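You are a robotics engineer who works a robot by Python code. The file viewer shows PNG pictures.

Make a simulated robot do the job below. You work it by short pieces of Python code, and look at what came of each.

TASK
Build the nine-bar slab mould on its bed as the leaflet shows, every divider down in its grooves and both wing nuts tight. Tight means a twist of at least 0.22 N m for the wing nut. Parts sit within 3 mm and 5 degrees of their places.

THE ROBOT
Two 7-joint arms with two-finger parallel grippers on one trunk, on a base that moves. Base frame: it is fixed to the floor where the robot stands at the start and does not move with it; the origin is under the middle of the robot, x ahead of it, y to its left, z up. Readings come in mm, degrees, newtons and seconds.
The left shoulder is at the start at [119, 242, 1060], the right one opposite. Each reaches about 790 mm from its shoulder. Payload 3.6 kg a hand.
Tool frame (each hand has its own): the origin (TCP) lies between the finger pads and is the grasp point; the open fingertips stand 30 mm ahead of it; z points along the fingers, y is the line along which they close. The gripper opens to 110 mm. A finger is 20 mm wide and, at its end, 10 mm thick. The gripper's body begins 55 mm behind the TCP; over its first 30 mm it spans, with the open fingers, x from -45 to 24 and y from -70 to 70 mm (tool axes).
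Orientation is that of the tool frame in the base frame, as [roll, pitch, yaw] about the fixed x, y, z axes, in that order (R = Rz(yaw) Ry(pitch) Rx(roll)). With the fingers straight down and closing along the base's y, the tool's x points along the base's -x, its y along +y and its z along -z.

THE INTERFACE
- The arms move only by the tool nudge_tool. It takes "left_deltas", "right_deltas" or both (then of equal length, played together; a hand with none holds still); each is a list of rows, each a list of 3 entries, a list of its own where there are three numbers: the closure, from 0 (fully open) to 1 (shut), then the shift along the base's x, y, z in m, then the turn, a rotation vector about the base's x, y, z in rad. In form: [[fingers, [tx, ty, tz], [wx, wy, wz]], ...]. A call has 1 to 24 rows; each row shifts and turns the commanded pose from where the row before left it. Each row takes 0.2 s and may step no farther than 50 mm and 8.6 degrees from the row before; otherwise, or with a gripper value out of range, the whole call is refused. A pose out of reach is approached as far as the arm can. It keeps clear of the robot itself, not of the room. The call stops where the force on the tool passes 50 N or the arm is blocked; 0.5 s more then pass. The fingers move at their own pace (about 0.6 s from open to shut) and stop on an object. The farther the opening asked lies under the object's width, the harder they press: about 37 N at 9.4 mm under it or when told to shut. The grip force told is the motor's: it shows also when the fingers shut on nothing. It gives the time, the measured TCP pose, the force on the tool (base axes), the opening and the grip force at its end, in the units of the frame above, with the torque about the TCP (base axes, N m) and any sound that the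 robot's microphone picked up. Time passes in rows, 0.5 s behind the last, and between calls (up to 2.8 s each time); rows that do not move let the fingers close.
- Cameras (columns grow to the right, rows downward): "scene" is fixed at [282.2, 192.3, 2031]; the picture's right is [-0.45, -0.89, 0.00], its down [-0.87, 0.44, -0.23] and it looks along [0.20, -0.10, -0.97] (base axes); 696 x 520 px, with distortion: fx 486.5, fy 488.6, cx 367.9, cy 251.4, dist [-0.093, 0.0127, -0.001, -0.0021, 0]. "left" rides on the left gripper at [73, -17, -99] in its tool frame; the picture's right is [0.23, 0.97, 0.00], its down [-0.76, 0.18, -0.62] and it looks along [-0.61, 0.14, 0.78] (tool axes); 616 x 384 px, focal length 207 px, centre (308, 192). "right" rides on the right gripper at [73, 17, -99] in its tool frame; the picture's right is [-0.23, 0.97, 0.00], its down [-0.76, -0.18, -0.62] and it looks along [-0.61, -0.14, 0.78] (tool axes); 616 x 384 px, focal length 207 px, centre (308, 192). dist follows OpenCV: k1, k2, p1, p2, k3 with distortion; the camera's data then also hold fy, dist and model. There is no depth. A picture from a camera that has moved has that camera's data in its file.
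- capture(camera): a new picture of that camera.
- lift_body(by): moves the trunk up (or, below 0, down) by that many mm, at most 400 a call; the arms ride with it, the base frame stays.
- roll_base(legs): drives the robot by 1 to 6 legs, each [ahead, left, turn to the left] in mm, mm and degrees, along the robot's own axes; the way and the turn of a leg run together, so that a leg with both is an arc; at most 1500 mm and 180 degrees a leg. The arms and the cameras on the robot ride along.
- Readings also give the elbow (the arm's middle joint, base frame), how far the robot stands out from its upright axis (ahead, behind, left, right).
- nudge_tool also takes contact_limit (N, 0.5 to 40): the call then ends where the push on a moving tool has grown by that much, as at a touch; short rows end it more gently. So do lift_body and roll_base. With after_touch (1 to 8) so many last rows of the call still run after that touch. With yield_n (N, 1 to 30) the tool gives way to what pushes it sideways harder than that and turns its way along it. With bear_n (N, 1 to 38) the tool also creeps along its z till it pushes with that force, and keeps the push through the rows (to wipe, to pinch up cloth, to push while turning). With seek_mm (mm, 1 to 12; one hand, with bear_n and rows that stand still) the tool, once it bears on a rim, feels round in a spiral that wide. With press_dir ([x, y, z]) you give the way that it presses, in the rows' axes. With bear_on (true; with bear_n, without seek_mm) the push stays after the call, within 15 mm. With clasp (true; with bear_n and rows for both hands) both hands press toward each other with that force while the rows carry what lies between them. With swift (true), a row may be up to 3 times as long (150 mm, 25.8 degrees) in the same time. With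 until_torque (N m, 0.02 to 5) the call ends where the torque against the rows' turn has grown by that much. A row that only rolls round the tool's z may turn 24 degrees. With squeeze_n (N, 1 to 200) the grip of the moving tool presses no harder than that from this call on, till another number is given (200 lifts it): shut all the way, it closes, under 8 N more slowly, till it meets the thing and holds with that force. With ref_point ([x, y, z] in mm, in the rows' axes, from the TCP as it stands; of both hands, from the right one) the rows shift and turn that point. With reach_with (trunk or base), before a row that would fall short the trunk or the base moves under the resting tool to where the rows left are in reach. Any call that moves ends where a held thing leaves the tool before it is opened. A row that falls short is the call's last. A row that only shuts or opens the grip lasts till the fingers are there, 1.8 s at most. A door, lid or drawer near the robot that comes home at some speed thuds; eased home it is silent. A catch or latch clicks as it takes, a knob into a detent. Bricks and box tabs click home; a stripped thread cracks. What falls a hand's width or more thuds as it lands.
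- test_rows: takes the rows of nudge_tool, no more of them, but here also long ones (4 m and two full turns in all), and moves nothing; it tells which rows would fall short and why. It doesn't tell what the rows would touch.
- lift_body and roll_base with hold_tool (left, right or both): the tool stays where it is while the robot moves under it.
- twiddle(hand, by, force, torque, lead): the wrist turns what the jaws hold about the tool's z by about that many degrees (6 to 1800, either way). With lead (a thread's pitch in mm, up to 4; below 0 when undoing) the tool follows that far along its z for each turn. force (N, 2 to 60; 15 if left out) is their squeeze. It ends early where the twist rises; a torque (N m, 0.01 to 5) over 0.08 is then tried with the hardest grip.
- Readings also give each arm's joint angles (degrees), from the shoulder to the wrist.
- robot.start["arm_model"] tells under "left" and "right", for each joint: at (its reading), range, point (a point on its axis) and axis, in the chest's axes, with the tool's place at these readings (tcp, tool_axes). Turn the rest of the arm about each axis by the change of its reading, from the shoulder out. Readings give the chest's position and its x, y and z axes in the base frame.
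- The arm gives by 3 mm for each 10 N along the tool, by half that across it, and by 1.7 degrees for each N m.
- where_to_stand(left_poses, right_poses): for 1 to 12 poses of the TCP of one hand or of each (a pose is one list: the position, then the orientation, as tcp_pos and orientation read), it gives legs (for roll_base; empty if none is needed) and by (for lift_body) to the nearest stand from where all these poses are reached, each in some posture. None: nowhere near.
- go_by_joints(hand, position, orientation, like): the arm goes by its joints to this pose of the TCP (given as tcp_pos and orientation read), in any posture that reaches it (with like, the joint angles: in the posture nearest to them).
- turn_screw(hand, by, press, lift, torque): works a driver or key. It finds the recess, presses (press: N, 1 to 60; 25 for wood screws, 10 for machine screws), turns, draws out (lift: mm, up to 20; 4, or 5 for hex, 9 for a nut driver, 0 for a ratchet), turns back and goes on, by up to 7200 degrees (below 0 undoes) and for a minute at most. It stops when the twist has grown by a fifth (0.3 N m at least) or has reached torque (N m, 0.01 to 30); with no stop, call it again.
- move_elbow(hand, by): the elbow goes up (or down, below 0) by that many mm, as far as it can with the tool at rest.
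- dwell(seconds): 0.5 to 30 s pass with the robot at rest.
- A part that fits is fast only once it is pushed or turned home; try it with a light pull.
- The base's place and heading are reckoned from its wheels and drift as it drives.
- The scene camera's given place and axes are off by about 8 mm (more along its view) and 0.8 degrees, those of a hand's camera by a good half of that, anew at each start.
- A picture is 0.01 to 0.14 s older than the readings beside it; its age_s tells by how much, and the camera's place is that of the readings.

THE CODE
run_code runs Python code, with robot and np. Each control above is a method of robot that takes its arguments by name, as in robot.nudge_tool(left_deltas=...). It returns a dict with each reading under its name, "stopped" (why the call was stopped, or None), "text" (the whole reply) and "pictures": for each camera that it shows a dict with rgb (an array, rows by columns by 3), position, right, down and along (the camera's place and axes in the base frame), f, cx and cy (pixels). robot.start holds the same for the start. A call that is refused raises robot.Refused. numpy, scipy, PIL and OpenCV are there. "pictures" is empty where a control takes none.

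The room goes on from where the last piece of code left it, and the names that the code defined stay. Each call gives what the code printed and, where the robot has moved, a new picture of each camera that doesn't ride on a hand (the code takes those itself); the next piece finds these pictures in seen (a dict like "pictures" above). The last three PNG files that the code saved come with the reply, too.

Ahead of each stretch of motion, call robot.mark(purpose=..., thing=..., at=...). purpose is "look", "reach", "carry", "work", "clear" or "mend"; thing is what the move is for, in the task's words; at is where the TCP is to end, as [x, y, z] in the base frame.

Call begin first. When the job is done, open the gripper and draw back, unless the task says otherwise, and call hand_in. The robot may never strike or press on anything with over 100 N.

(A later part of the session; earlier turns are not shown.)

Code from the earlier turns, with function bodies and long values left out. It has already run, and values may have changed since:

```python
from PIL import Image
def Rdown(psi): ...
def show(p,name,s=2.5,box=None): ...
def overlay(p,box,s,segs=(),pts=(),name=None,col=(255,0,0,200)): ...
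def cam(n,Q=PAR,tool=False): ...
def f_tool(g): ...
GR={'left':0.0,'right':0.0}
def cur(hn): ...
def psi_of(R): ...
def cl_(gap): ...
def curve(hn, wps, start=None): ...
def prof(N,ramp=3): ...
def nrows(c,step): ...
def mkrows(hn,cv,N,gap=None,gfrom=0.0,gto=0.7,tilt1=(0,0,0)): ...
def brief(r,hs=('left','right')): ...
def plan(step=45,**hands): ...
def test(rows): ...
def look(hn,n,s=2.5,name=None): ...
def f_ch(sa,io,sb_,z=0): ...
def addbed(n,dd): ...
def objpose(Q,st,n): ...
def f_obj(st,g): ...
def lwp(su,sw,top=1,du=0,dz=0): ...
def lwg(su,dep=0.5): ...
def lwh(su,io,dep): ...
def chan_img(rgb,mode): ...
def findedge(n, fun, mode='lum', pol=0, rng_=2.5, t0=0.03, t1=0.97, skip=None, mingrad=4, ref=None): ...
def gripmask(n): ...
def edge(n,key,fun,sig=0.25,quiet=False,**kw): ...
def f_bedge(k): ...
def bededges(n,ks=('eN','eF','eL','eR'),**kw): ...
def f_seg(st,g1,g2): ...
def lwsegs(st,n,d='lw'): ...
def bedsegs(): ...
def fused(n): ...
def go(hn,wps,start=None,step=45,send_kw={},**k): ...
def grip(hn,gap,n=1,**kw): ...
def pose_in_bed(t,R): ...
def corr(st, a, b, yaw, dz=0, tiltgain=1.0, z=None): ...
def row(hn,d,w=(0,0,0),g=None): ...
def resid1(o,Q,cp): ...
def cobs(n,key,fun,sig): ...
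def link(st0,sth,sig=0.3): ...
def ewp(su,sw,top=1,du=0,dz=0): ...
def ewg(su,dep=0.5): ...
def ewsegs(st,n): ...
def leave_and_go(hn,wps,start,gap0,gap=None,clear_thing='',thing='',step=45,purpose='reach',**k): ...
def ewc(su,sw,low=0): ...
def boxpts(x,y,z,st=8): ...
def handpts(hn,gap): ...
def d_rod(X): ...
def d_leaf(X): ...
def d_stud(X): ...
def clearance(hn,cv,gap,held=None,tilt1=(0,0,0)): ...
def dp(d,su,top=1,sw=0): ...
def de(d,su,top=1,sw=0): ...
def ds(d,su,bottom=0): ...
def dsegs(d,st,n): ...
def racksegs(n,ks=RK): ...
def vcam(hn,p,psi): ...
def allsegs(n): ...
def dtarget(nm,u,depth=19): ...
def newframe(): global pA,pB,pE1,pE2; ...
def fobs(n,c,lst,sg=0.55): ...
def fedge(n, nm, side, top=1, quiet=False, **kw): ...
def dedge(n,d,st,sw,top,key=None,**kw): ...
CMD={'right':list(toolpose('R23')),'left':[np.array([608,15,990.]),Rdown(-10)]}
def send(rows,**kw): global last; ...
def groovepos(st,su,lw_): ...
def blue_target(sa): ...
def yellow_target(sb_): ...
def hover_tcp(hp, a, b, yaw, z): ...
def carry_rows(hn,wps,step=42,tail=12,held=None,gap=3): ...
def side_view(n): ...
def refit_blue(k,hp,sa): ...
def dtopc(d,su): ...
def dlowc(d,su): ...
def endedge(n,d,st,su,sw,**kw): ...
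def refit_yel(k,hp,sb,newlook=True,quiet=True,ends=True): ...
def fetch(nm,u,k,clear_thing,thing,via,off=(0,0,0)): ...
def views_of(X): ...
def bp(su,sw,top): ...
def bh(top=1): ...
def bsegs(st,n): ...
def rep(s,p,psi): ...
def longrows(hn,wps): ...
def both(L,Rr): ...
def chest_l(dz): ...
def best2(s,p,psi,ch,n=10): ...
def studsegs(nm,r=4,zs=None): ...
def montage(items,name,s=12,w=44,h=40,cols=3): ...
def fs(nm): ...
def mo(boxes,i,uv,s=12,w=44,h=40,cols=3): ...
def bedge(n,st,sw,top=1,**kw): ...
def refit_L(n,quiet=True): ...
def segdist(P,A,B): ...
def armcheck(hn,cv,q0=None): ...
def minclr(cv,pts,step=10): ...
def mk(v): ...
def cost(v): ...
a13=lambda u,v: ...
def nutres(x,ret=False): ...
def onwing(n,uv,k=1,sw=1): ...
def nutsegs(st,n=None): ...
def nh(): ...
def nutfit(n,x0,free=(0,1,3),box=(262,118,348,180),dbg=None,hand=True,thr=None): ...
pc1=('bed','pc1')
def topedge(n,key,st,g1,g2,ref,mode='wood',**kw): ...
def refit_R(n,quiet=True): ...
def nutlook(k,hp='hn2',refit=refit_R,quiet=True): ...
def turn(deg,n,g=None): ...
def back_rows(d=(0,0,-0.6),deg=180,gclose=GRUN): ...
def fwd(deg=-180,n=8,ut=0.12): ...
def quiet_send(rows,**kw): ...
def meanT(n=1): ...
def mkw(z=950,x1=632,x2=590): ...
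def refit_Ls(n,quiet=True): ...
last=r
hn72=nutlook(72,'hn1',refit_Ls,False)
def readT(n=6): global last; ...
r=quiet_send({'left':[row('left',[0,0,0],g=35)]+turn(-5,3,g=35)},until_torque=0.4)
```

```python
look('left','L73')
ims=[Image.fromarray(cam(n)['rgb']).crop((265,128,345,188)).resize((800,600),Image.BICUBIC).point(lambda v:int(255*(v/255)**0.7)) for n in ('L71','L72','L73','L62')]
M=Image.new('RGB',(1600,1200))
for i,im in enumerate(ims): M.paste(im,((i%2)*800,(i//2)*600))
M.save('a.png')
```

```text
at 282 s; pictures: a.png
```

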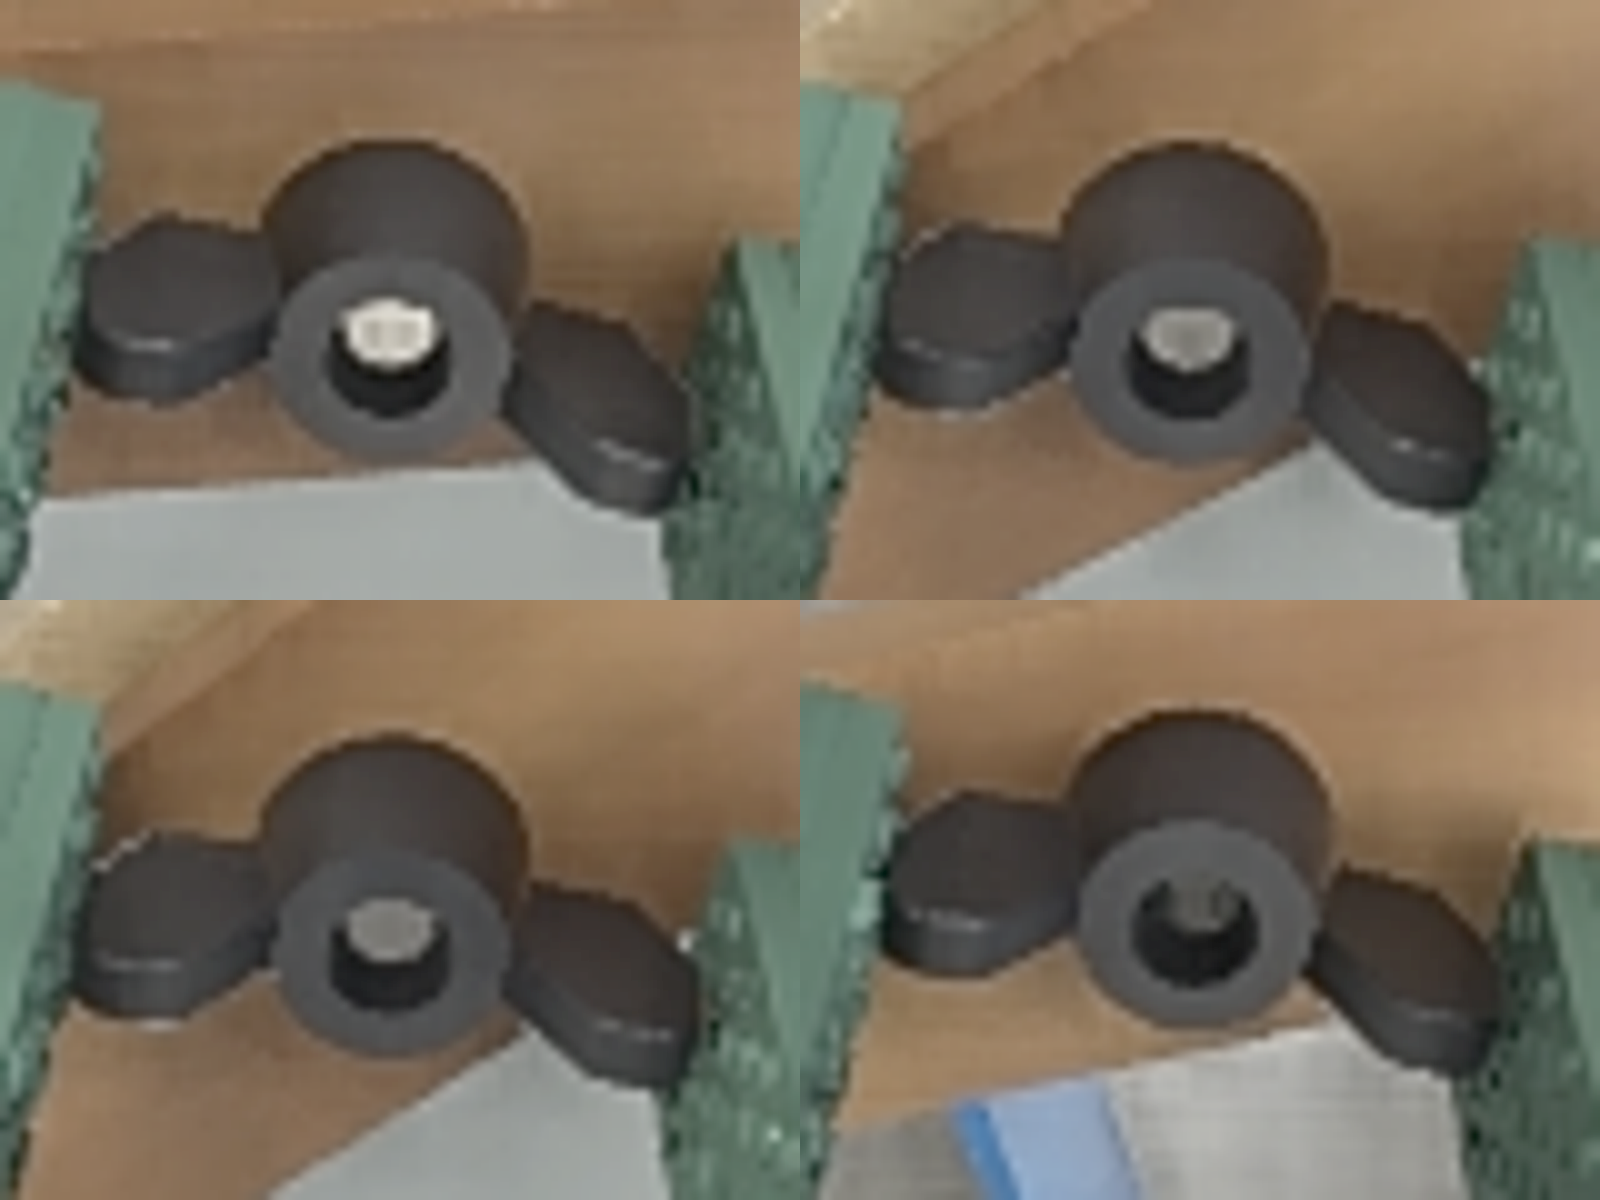

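```python
robot.mark(purpose='work',thing='wing nut',at=[544,-115,911])
r=quiet_send({'left':[row('left',[0,0,0],g=50)]+turn(25,2,g=50)+[row('left',[0,0,0],g=20)]})
look('left','L74')
r=quiet_send({'left':turn(-4,2,g=20)},until_torque=0.55)
o=readT(4)
look('left','L75')
ims=[Image.fromarray(cam(n)['rgb']).crop((265,120,345,195)).resize((800,750),Image.BICUBIC).point(lambda v:int(255*(v/255)**0.7)) for n in ('L74','L75')]
M=Image.new('RGB',(1600,750))
for i,im in enumerate(ims): M.paste(im,((i%2)*800,0))
M.save('a.png')
```

```text
t 283.6 [543.7, -115.8, 908.9] [-179.7, -0.1, -122.3] F [2.3, -2.2, 0.4] T [-0.03, 0.0, 0.0] gap 38.9 36.9 q7 -28.4 None []
t 284.7 [543.6, -115.8, 909.0] [-179.8, -0.3, -124.7] F [0.6, -0.9, 0.1] T [-0.16, -0.08, -0.05] gap 38.8 36.9 q7 -30.8 stopped in row 2 (left hand): the torque grew by the amount asked; the commanded pose is now the measured one []
[[-0.02, -0.08, 0.12, 0.6, -2.2, 0.8, -124.6], [0.03, 0.03, 0.19, 1.8, -1.7, 0.6, -124.5], [-0.1, -0.1, 0.31, 0.8, -2.0, -0.7, -124.4], [-0.18, -0.2, 0.28, 0.0, -0.9, 0.9, -124.4]]
mean Tz 0.225 sd 0.075
at 287 s; pictures: scene, a.png
```

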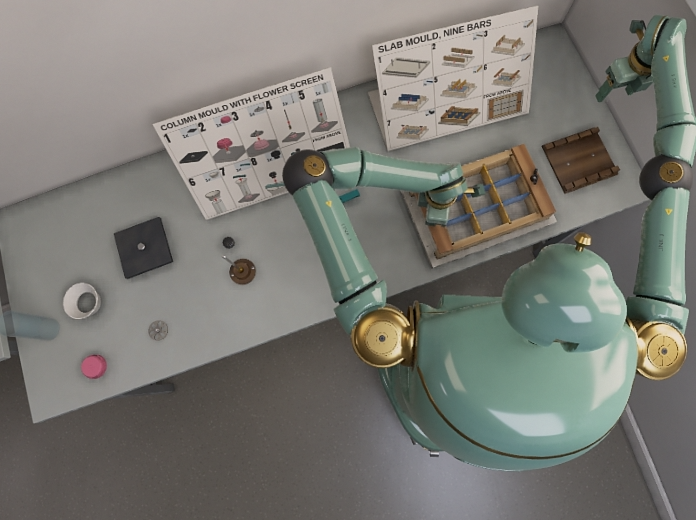

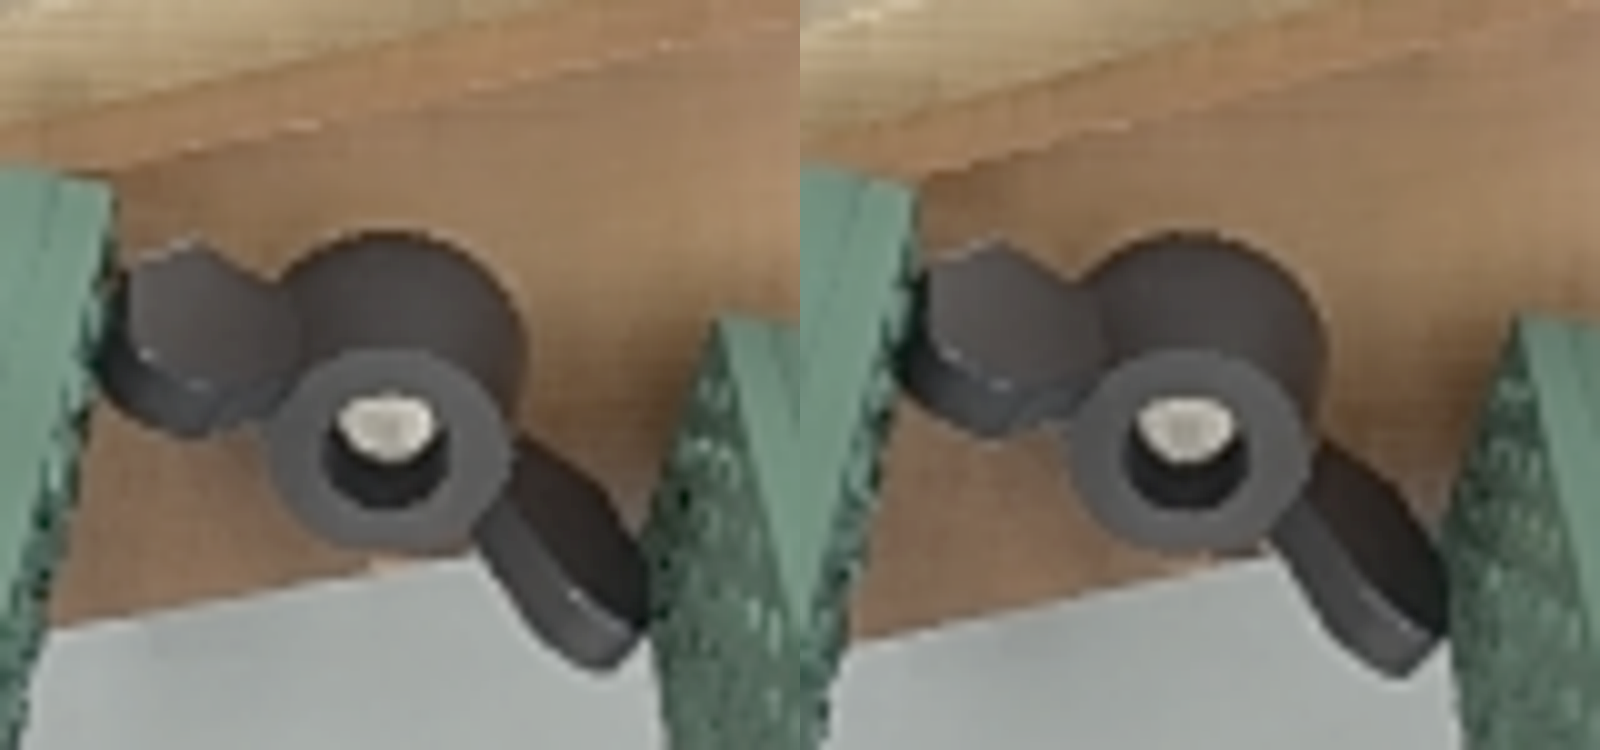

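```python
print([k for k in last if k not in ('pictures','text')])
CMD['left']=[cur('left')[0].copy(),Rdown(psi_of(cur('left')[1]))]
t0=CMD['left'][0]; s0=psi_of(CMD['left'][1])
gg=GR['left']; GR['left']=cl_(60)
cv=curve('left',[(t0[0],t0[1],945,s0),(t0[0]+12,t0[1]+35,995,s0),(590,30,1020,s0)],CMD['left']); clearance('left',cv,70)
rows=[row('left',[0,0,0])]+mkrows('left',cv,nrows(cv[1],40),gap=75,gfrom=0.35,gto=0.9); GR['left']=gg
r=test({'left':rows})
if 'every row' in r['text']:
    robot.mark(purpose='clear',thing='wing nut',at=[590,30,1020])
    r=send({'left':rows[:1]}); r=send({'left':rows[1:]})
    look('left','L76'); look('right','R76'); look('scene','S76')
    show(cam('R76'),'a.png',6,(10,95,270,275)); show(cam('S76'),'b.png',7,(390,125,575,280)); show(cam('L76'),'c.png',2.6)
```

```text
['stopped', 'clock', 'left_tcp_pos', 'left_orientation', 'left_force', 'left_mean force', 'left_torque', 'left_finger_gap', 'left_grasp_force', 'left_joint angles', 'left_elbow', 'right_tcp_pos', 'right_orientation', 'right_force', 'right_mean force', 'right_torque', 'right_finger_gap', 'right_grasp_force', 'right_joint angles', 'right_elbow', 'trunk travel left (down, up)', 'robot x, y, heading', 'stands out', 'chest position', 'chest axes']
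{'rod': (292, [589.0, 28.0, 1020.0, -124.0]), 'leaf': (199, [544.0, -116.0, 909.0, -124.0]), 'stud': (18, [544.0, -116.0, 909.0, -124.0])}
10 rows: every row is in reach
t 287.5 stopped: None
left [543.5, -115.6, 910.0] [-179.7, -0.2, -124.4] F [1.0, -0.2, 0.8] T [-0.02, -0.01, 0.0] gap 59.7 0.1 
     q [111.5, 33.5, -115.9, 121.5, -114.8, 80.8, -30.6] elb [638.6, 138.1, 1205.0]
  | left joints allow a turn about the tool's z of: [140.0, -240.0]
chest [188.7, -51.9, 1166.8] [137.4, -20.9, -30.5]
left meas-cmd [-0.1  0.3  1. ] [-0.33, -0.13, 0.0]
t 290.2 stopped: None
left [591.8, 27.5, 1021.2] [-179.5, -0.2, -124.5] F [0.3, 0.1, 0.1] T [0.0, -0.03, -0.01] gap 75.1 0.1 
     q [134.6, 66.2, -118.5, 133.5, -108.9, 100.4, -61.6] elb [578.7, 320.6, 1237.6]
  | left joints allow a turn about the tool's z of: [110.0, -240.0]
chest [188.6, -51.8, 1166.8] [137.4, -20.9, -30.5]
left meas-cmd [ 1.8 -2.5  1.2] [-0.45, -0.3, -0.1]
at 290 s; pictures: scene, a.png, b.png, c.png
```

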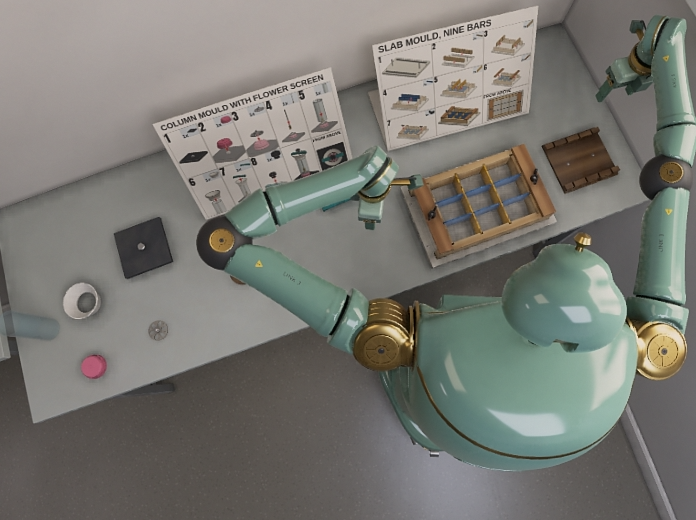

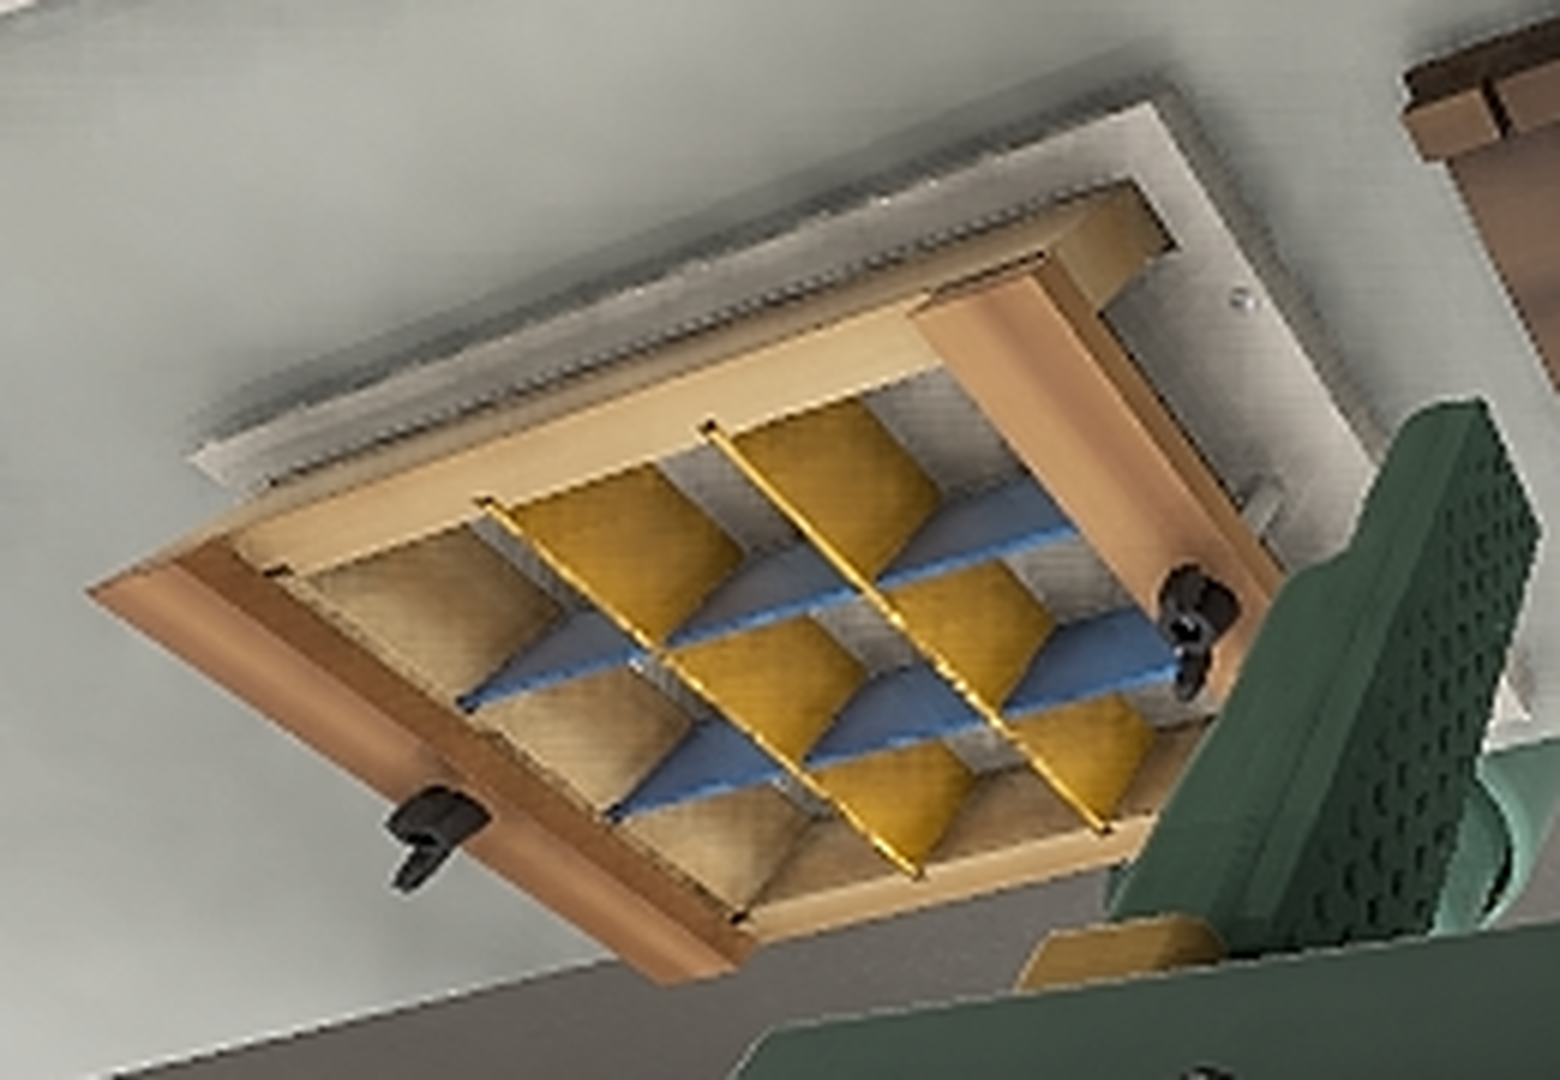

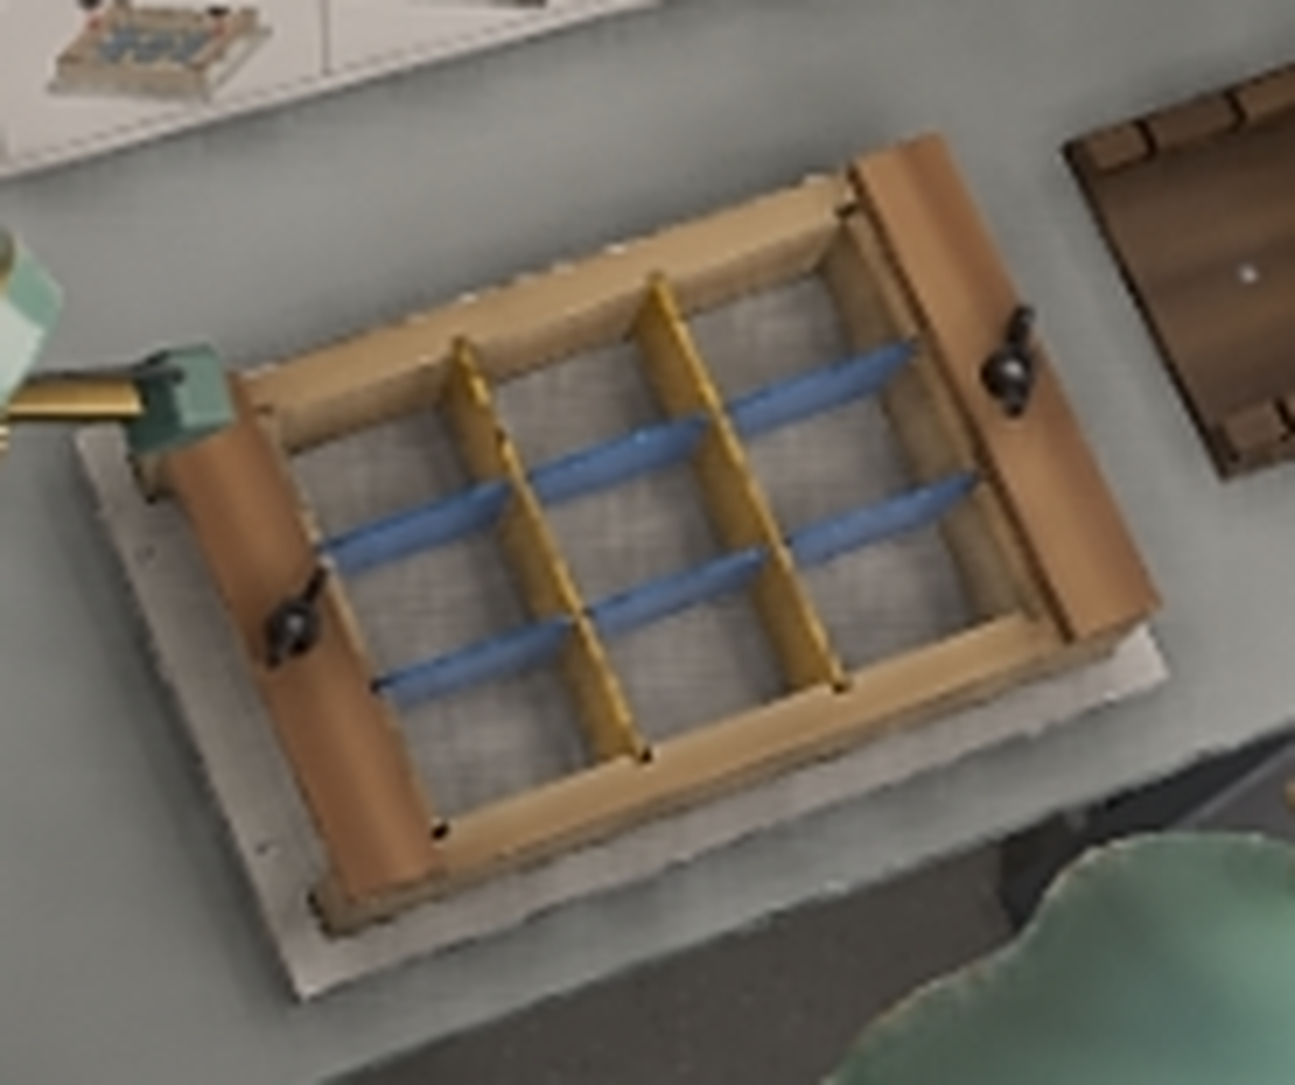

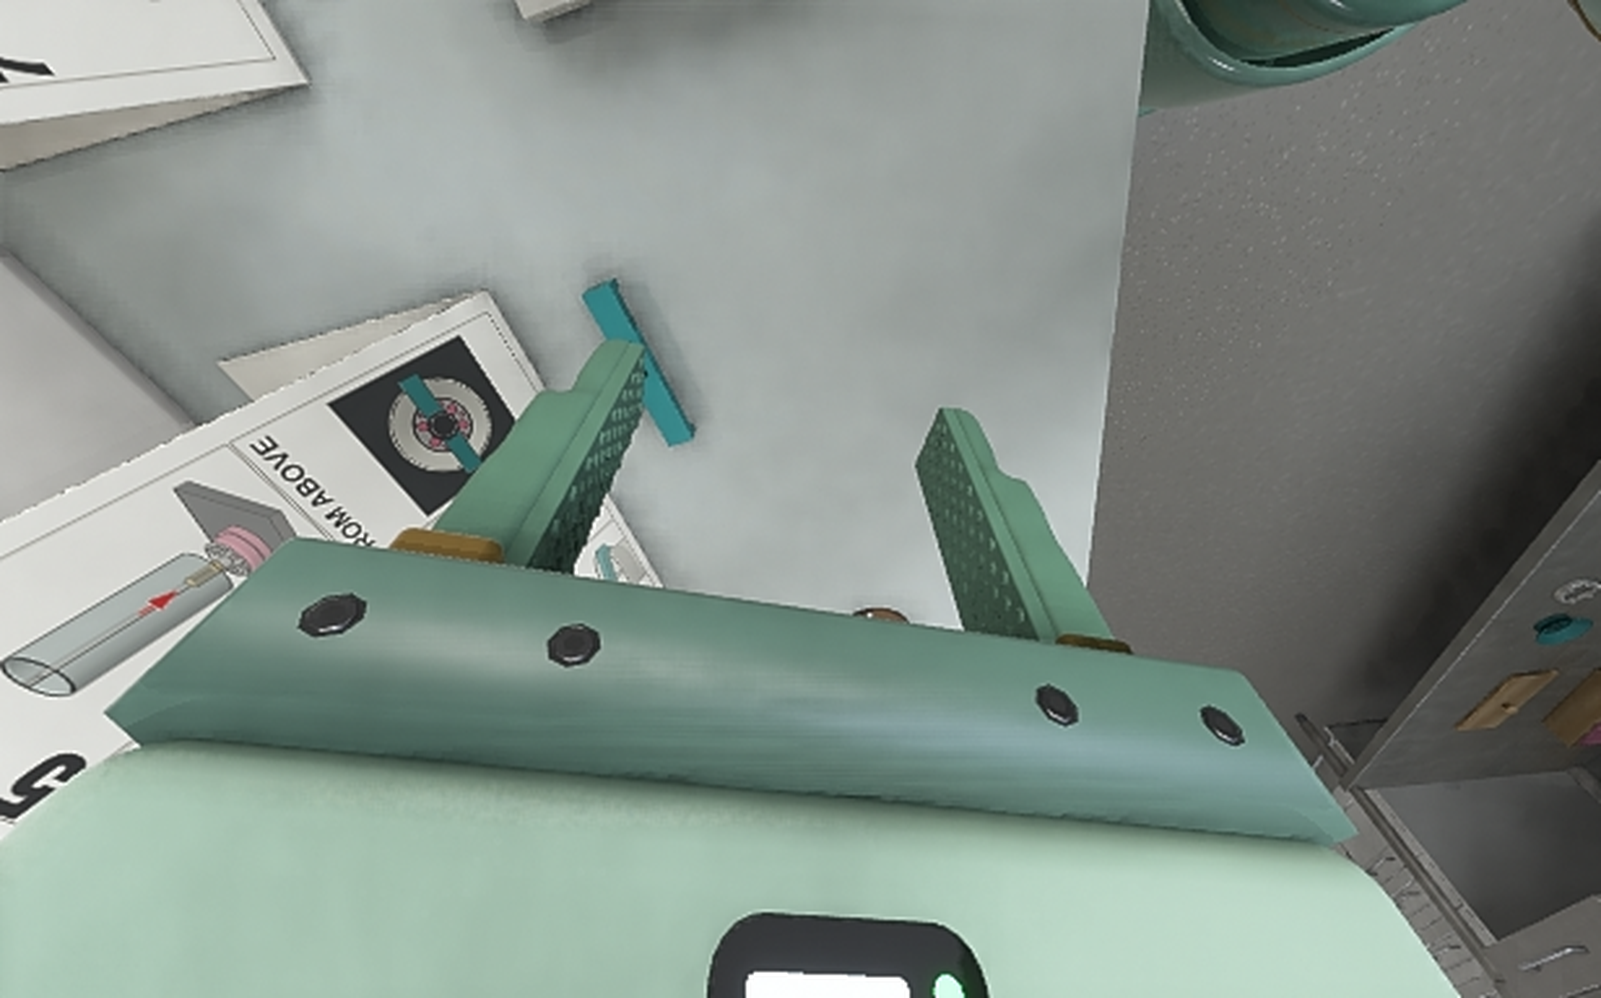

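```python
from PIL import Image
r = robot.capture(camera="scene")
im = Image.fromarray(r["pictures"]["scene"]["rgb"].astype(np.uint8))
im.resize((im.width*2, im.height*2), Image.LANCZOS).save("final_scene.png")
r2 = robot.capture(camera="right")
im2 = Image.fromarray(r2["pictures"]["right"]["rgb"].astype(np.uint8))
im2.resize((im2.width*2, im2.height*2), Image.LANCZOS).save("final_right.png")
r3 = robot.capture(camera="left")
im3 = Image.fromarray(r3["pictures"]["left"]["rgb"].astype(np.uint8))
im3.resize((im3.width*2, im3.height*2), Image.LANCZOS).save("final_left.png")
print(r["text"][:1500])
```

```text
taken
at 290 s; pictures: final_scene.png, final_right.png, final_left.png
```

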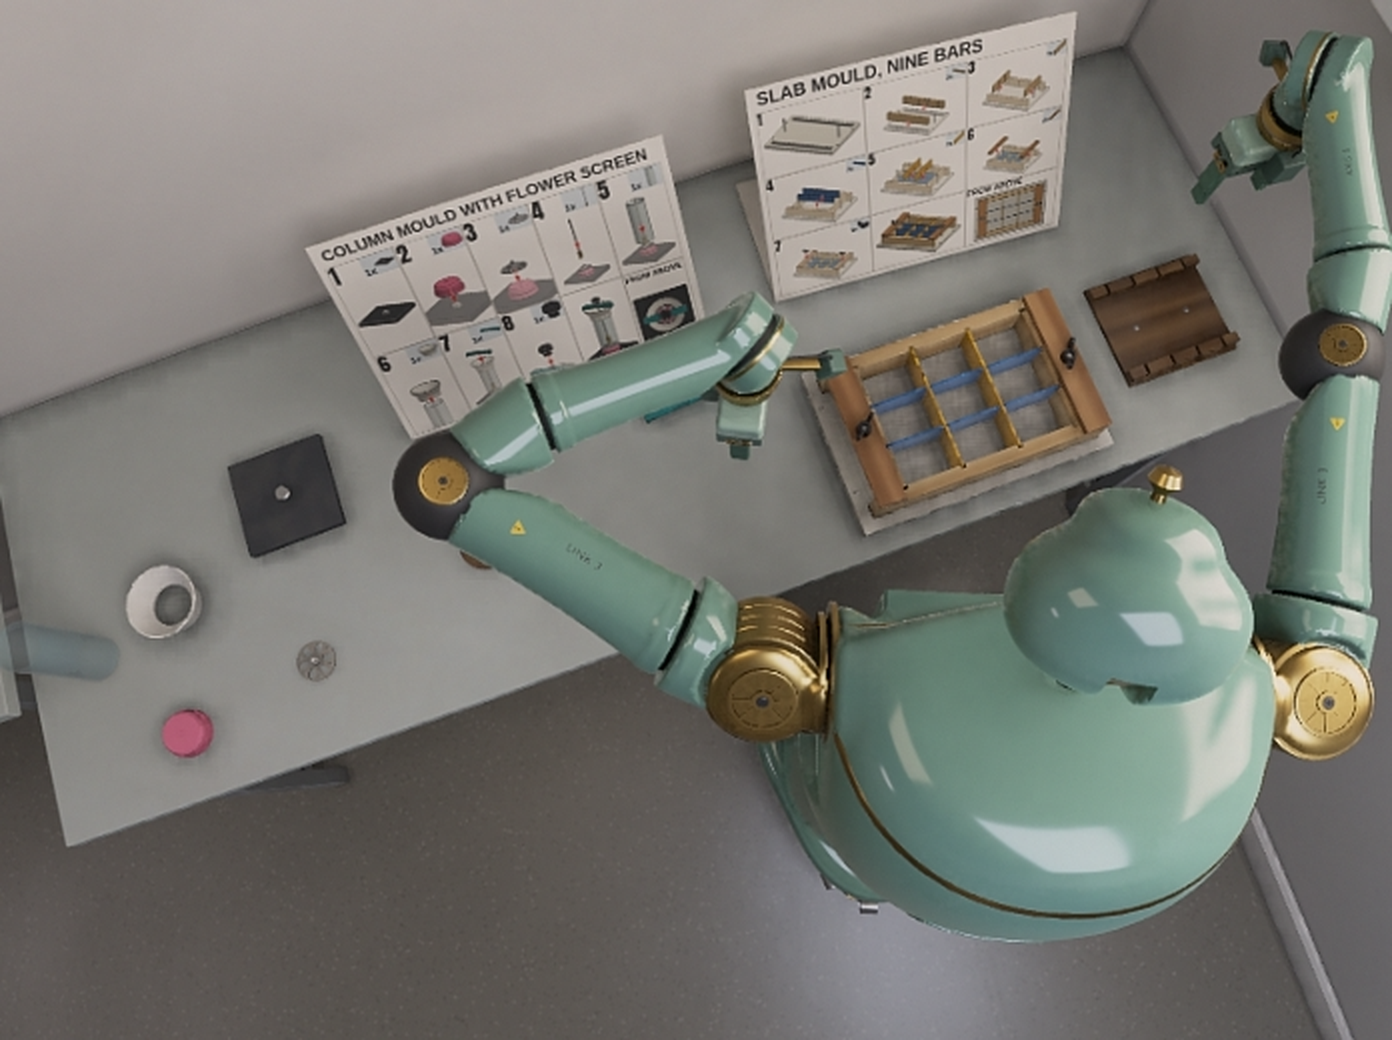

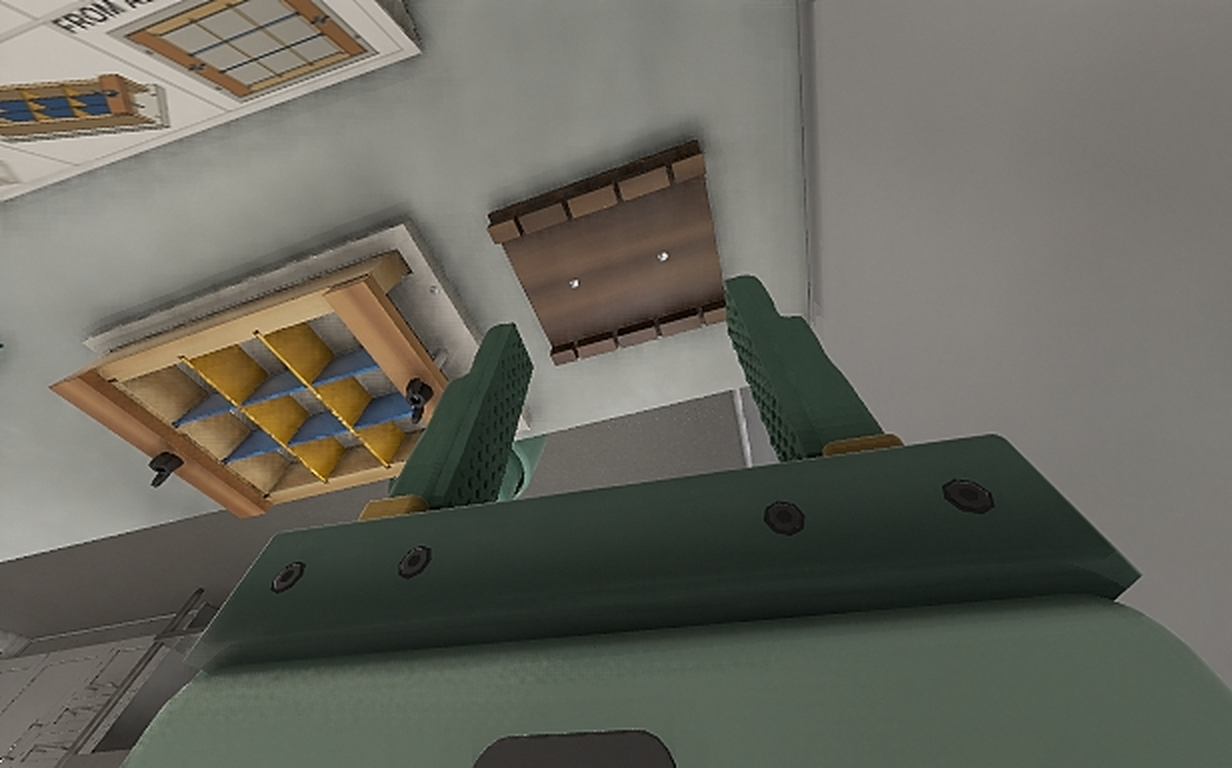

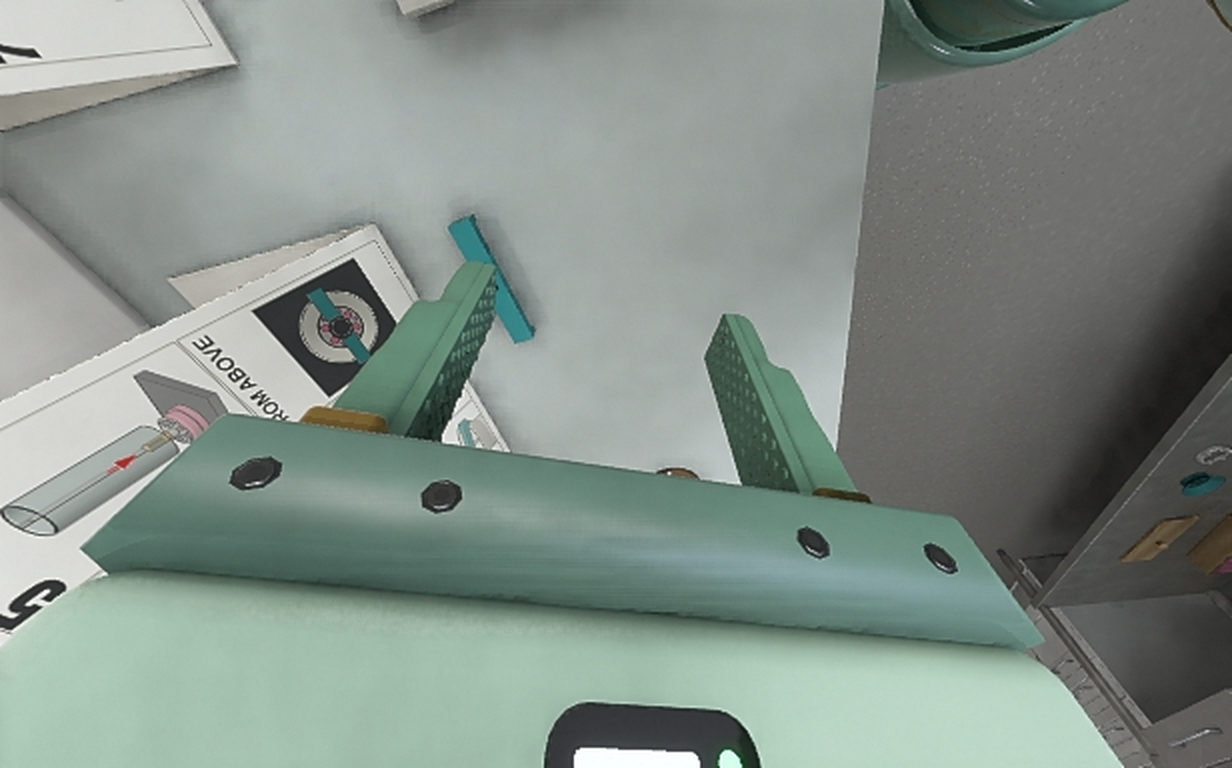

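Request:
hand_in()

```text
Handed in.
```

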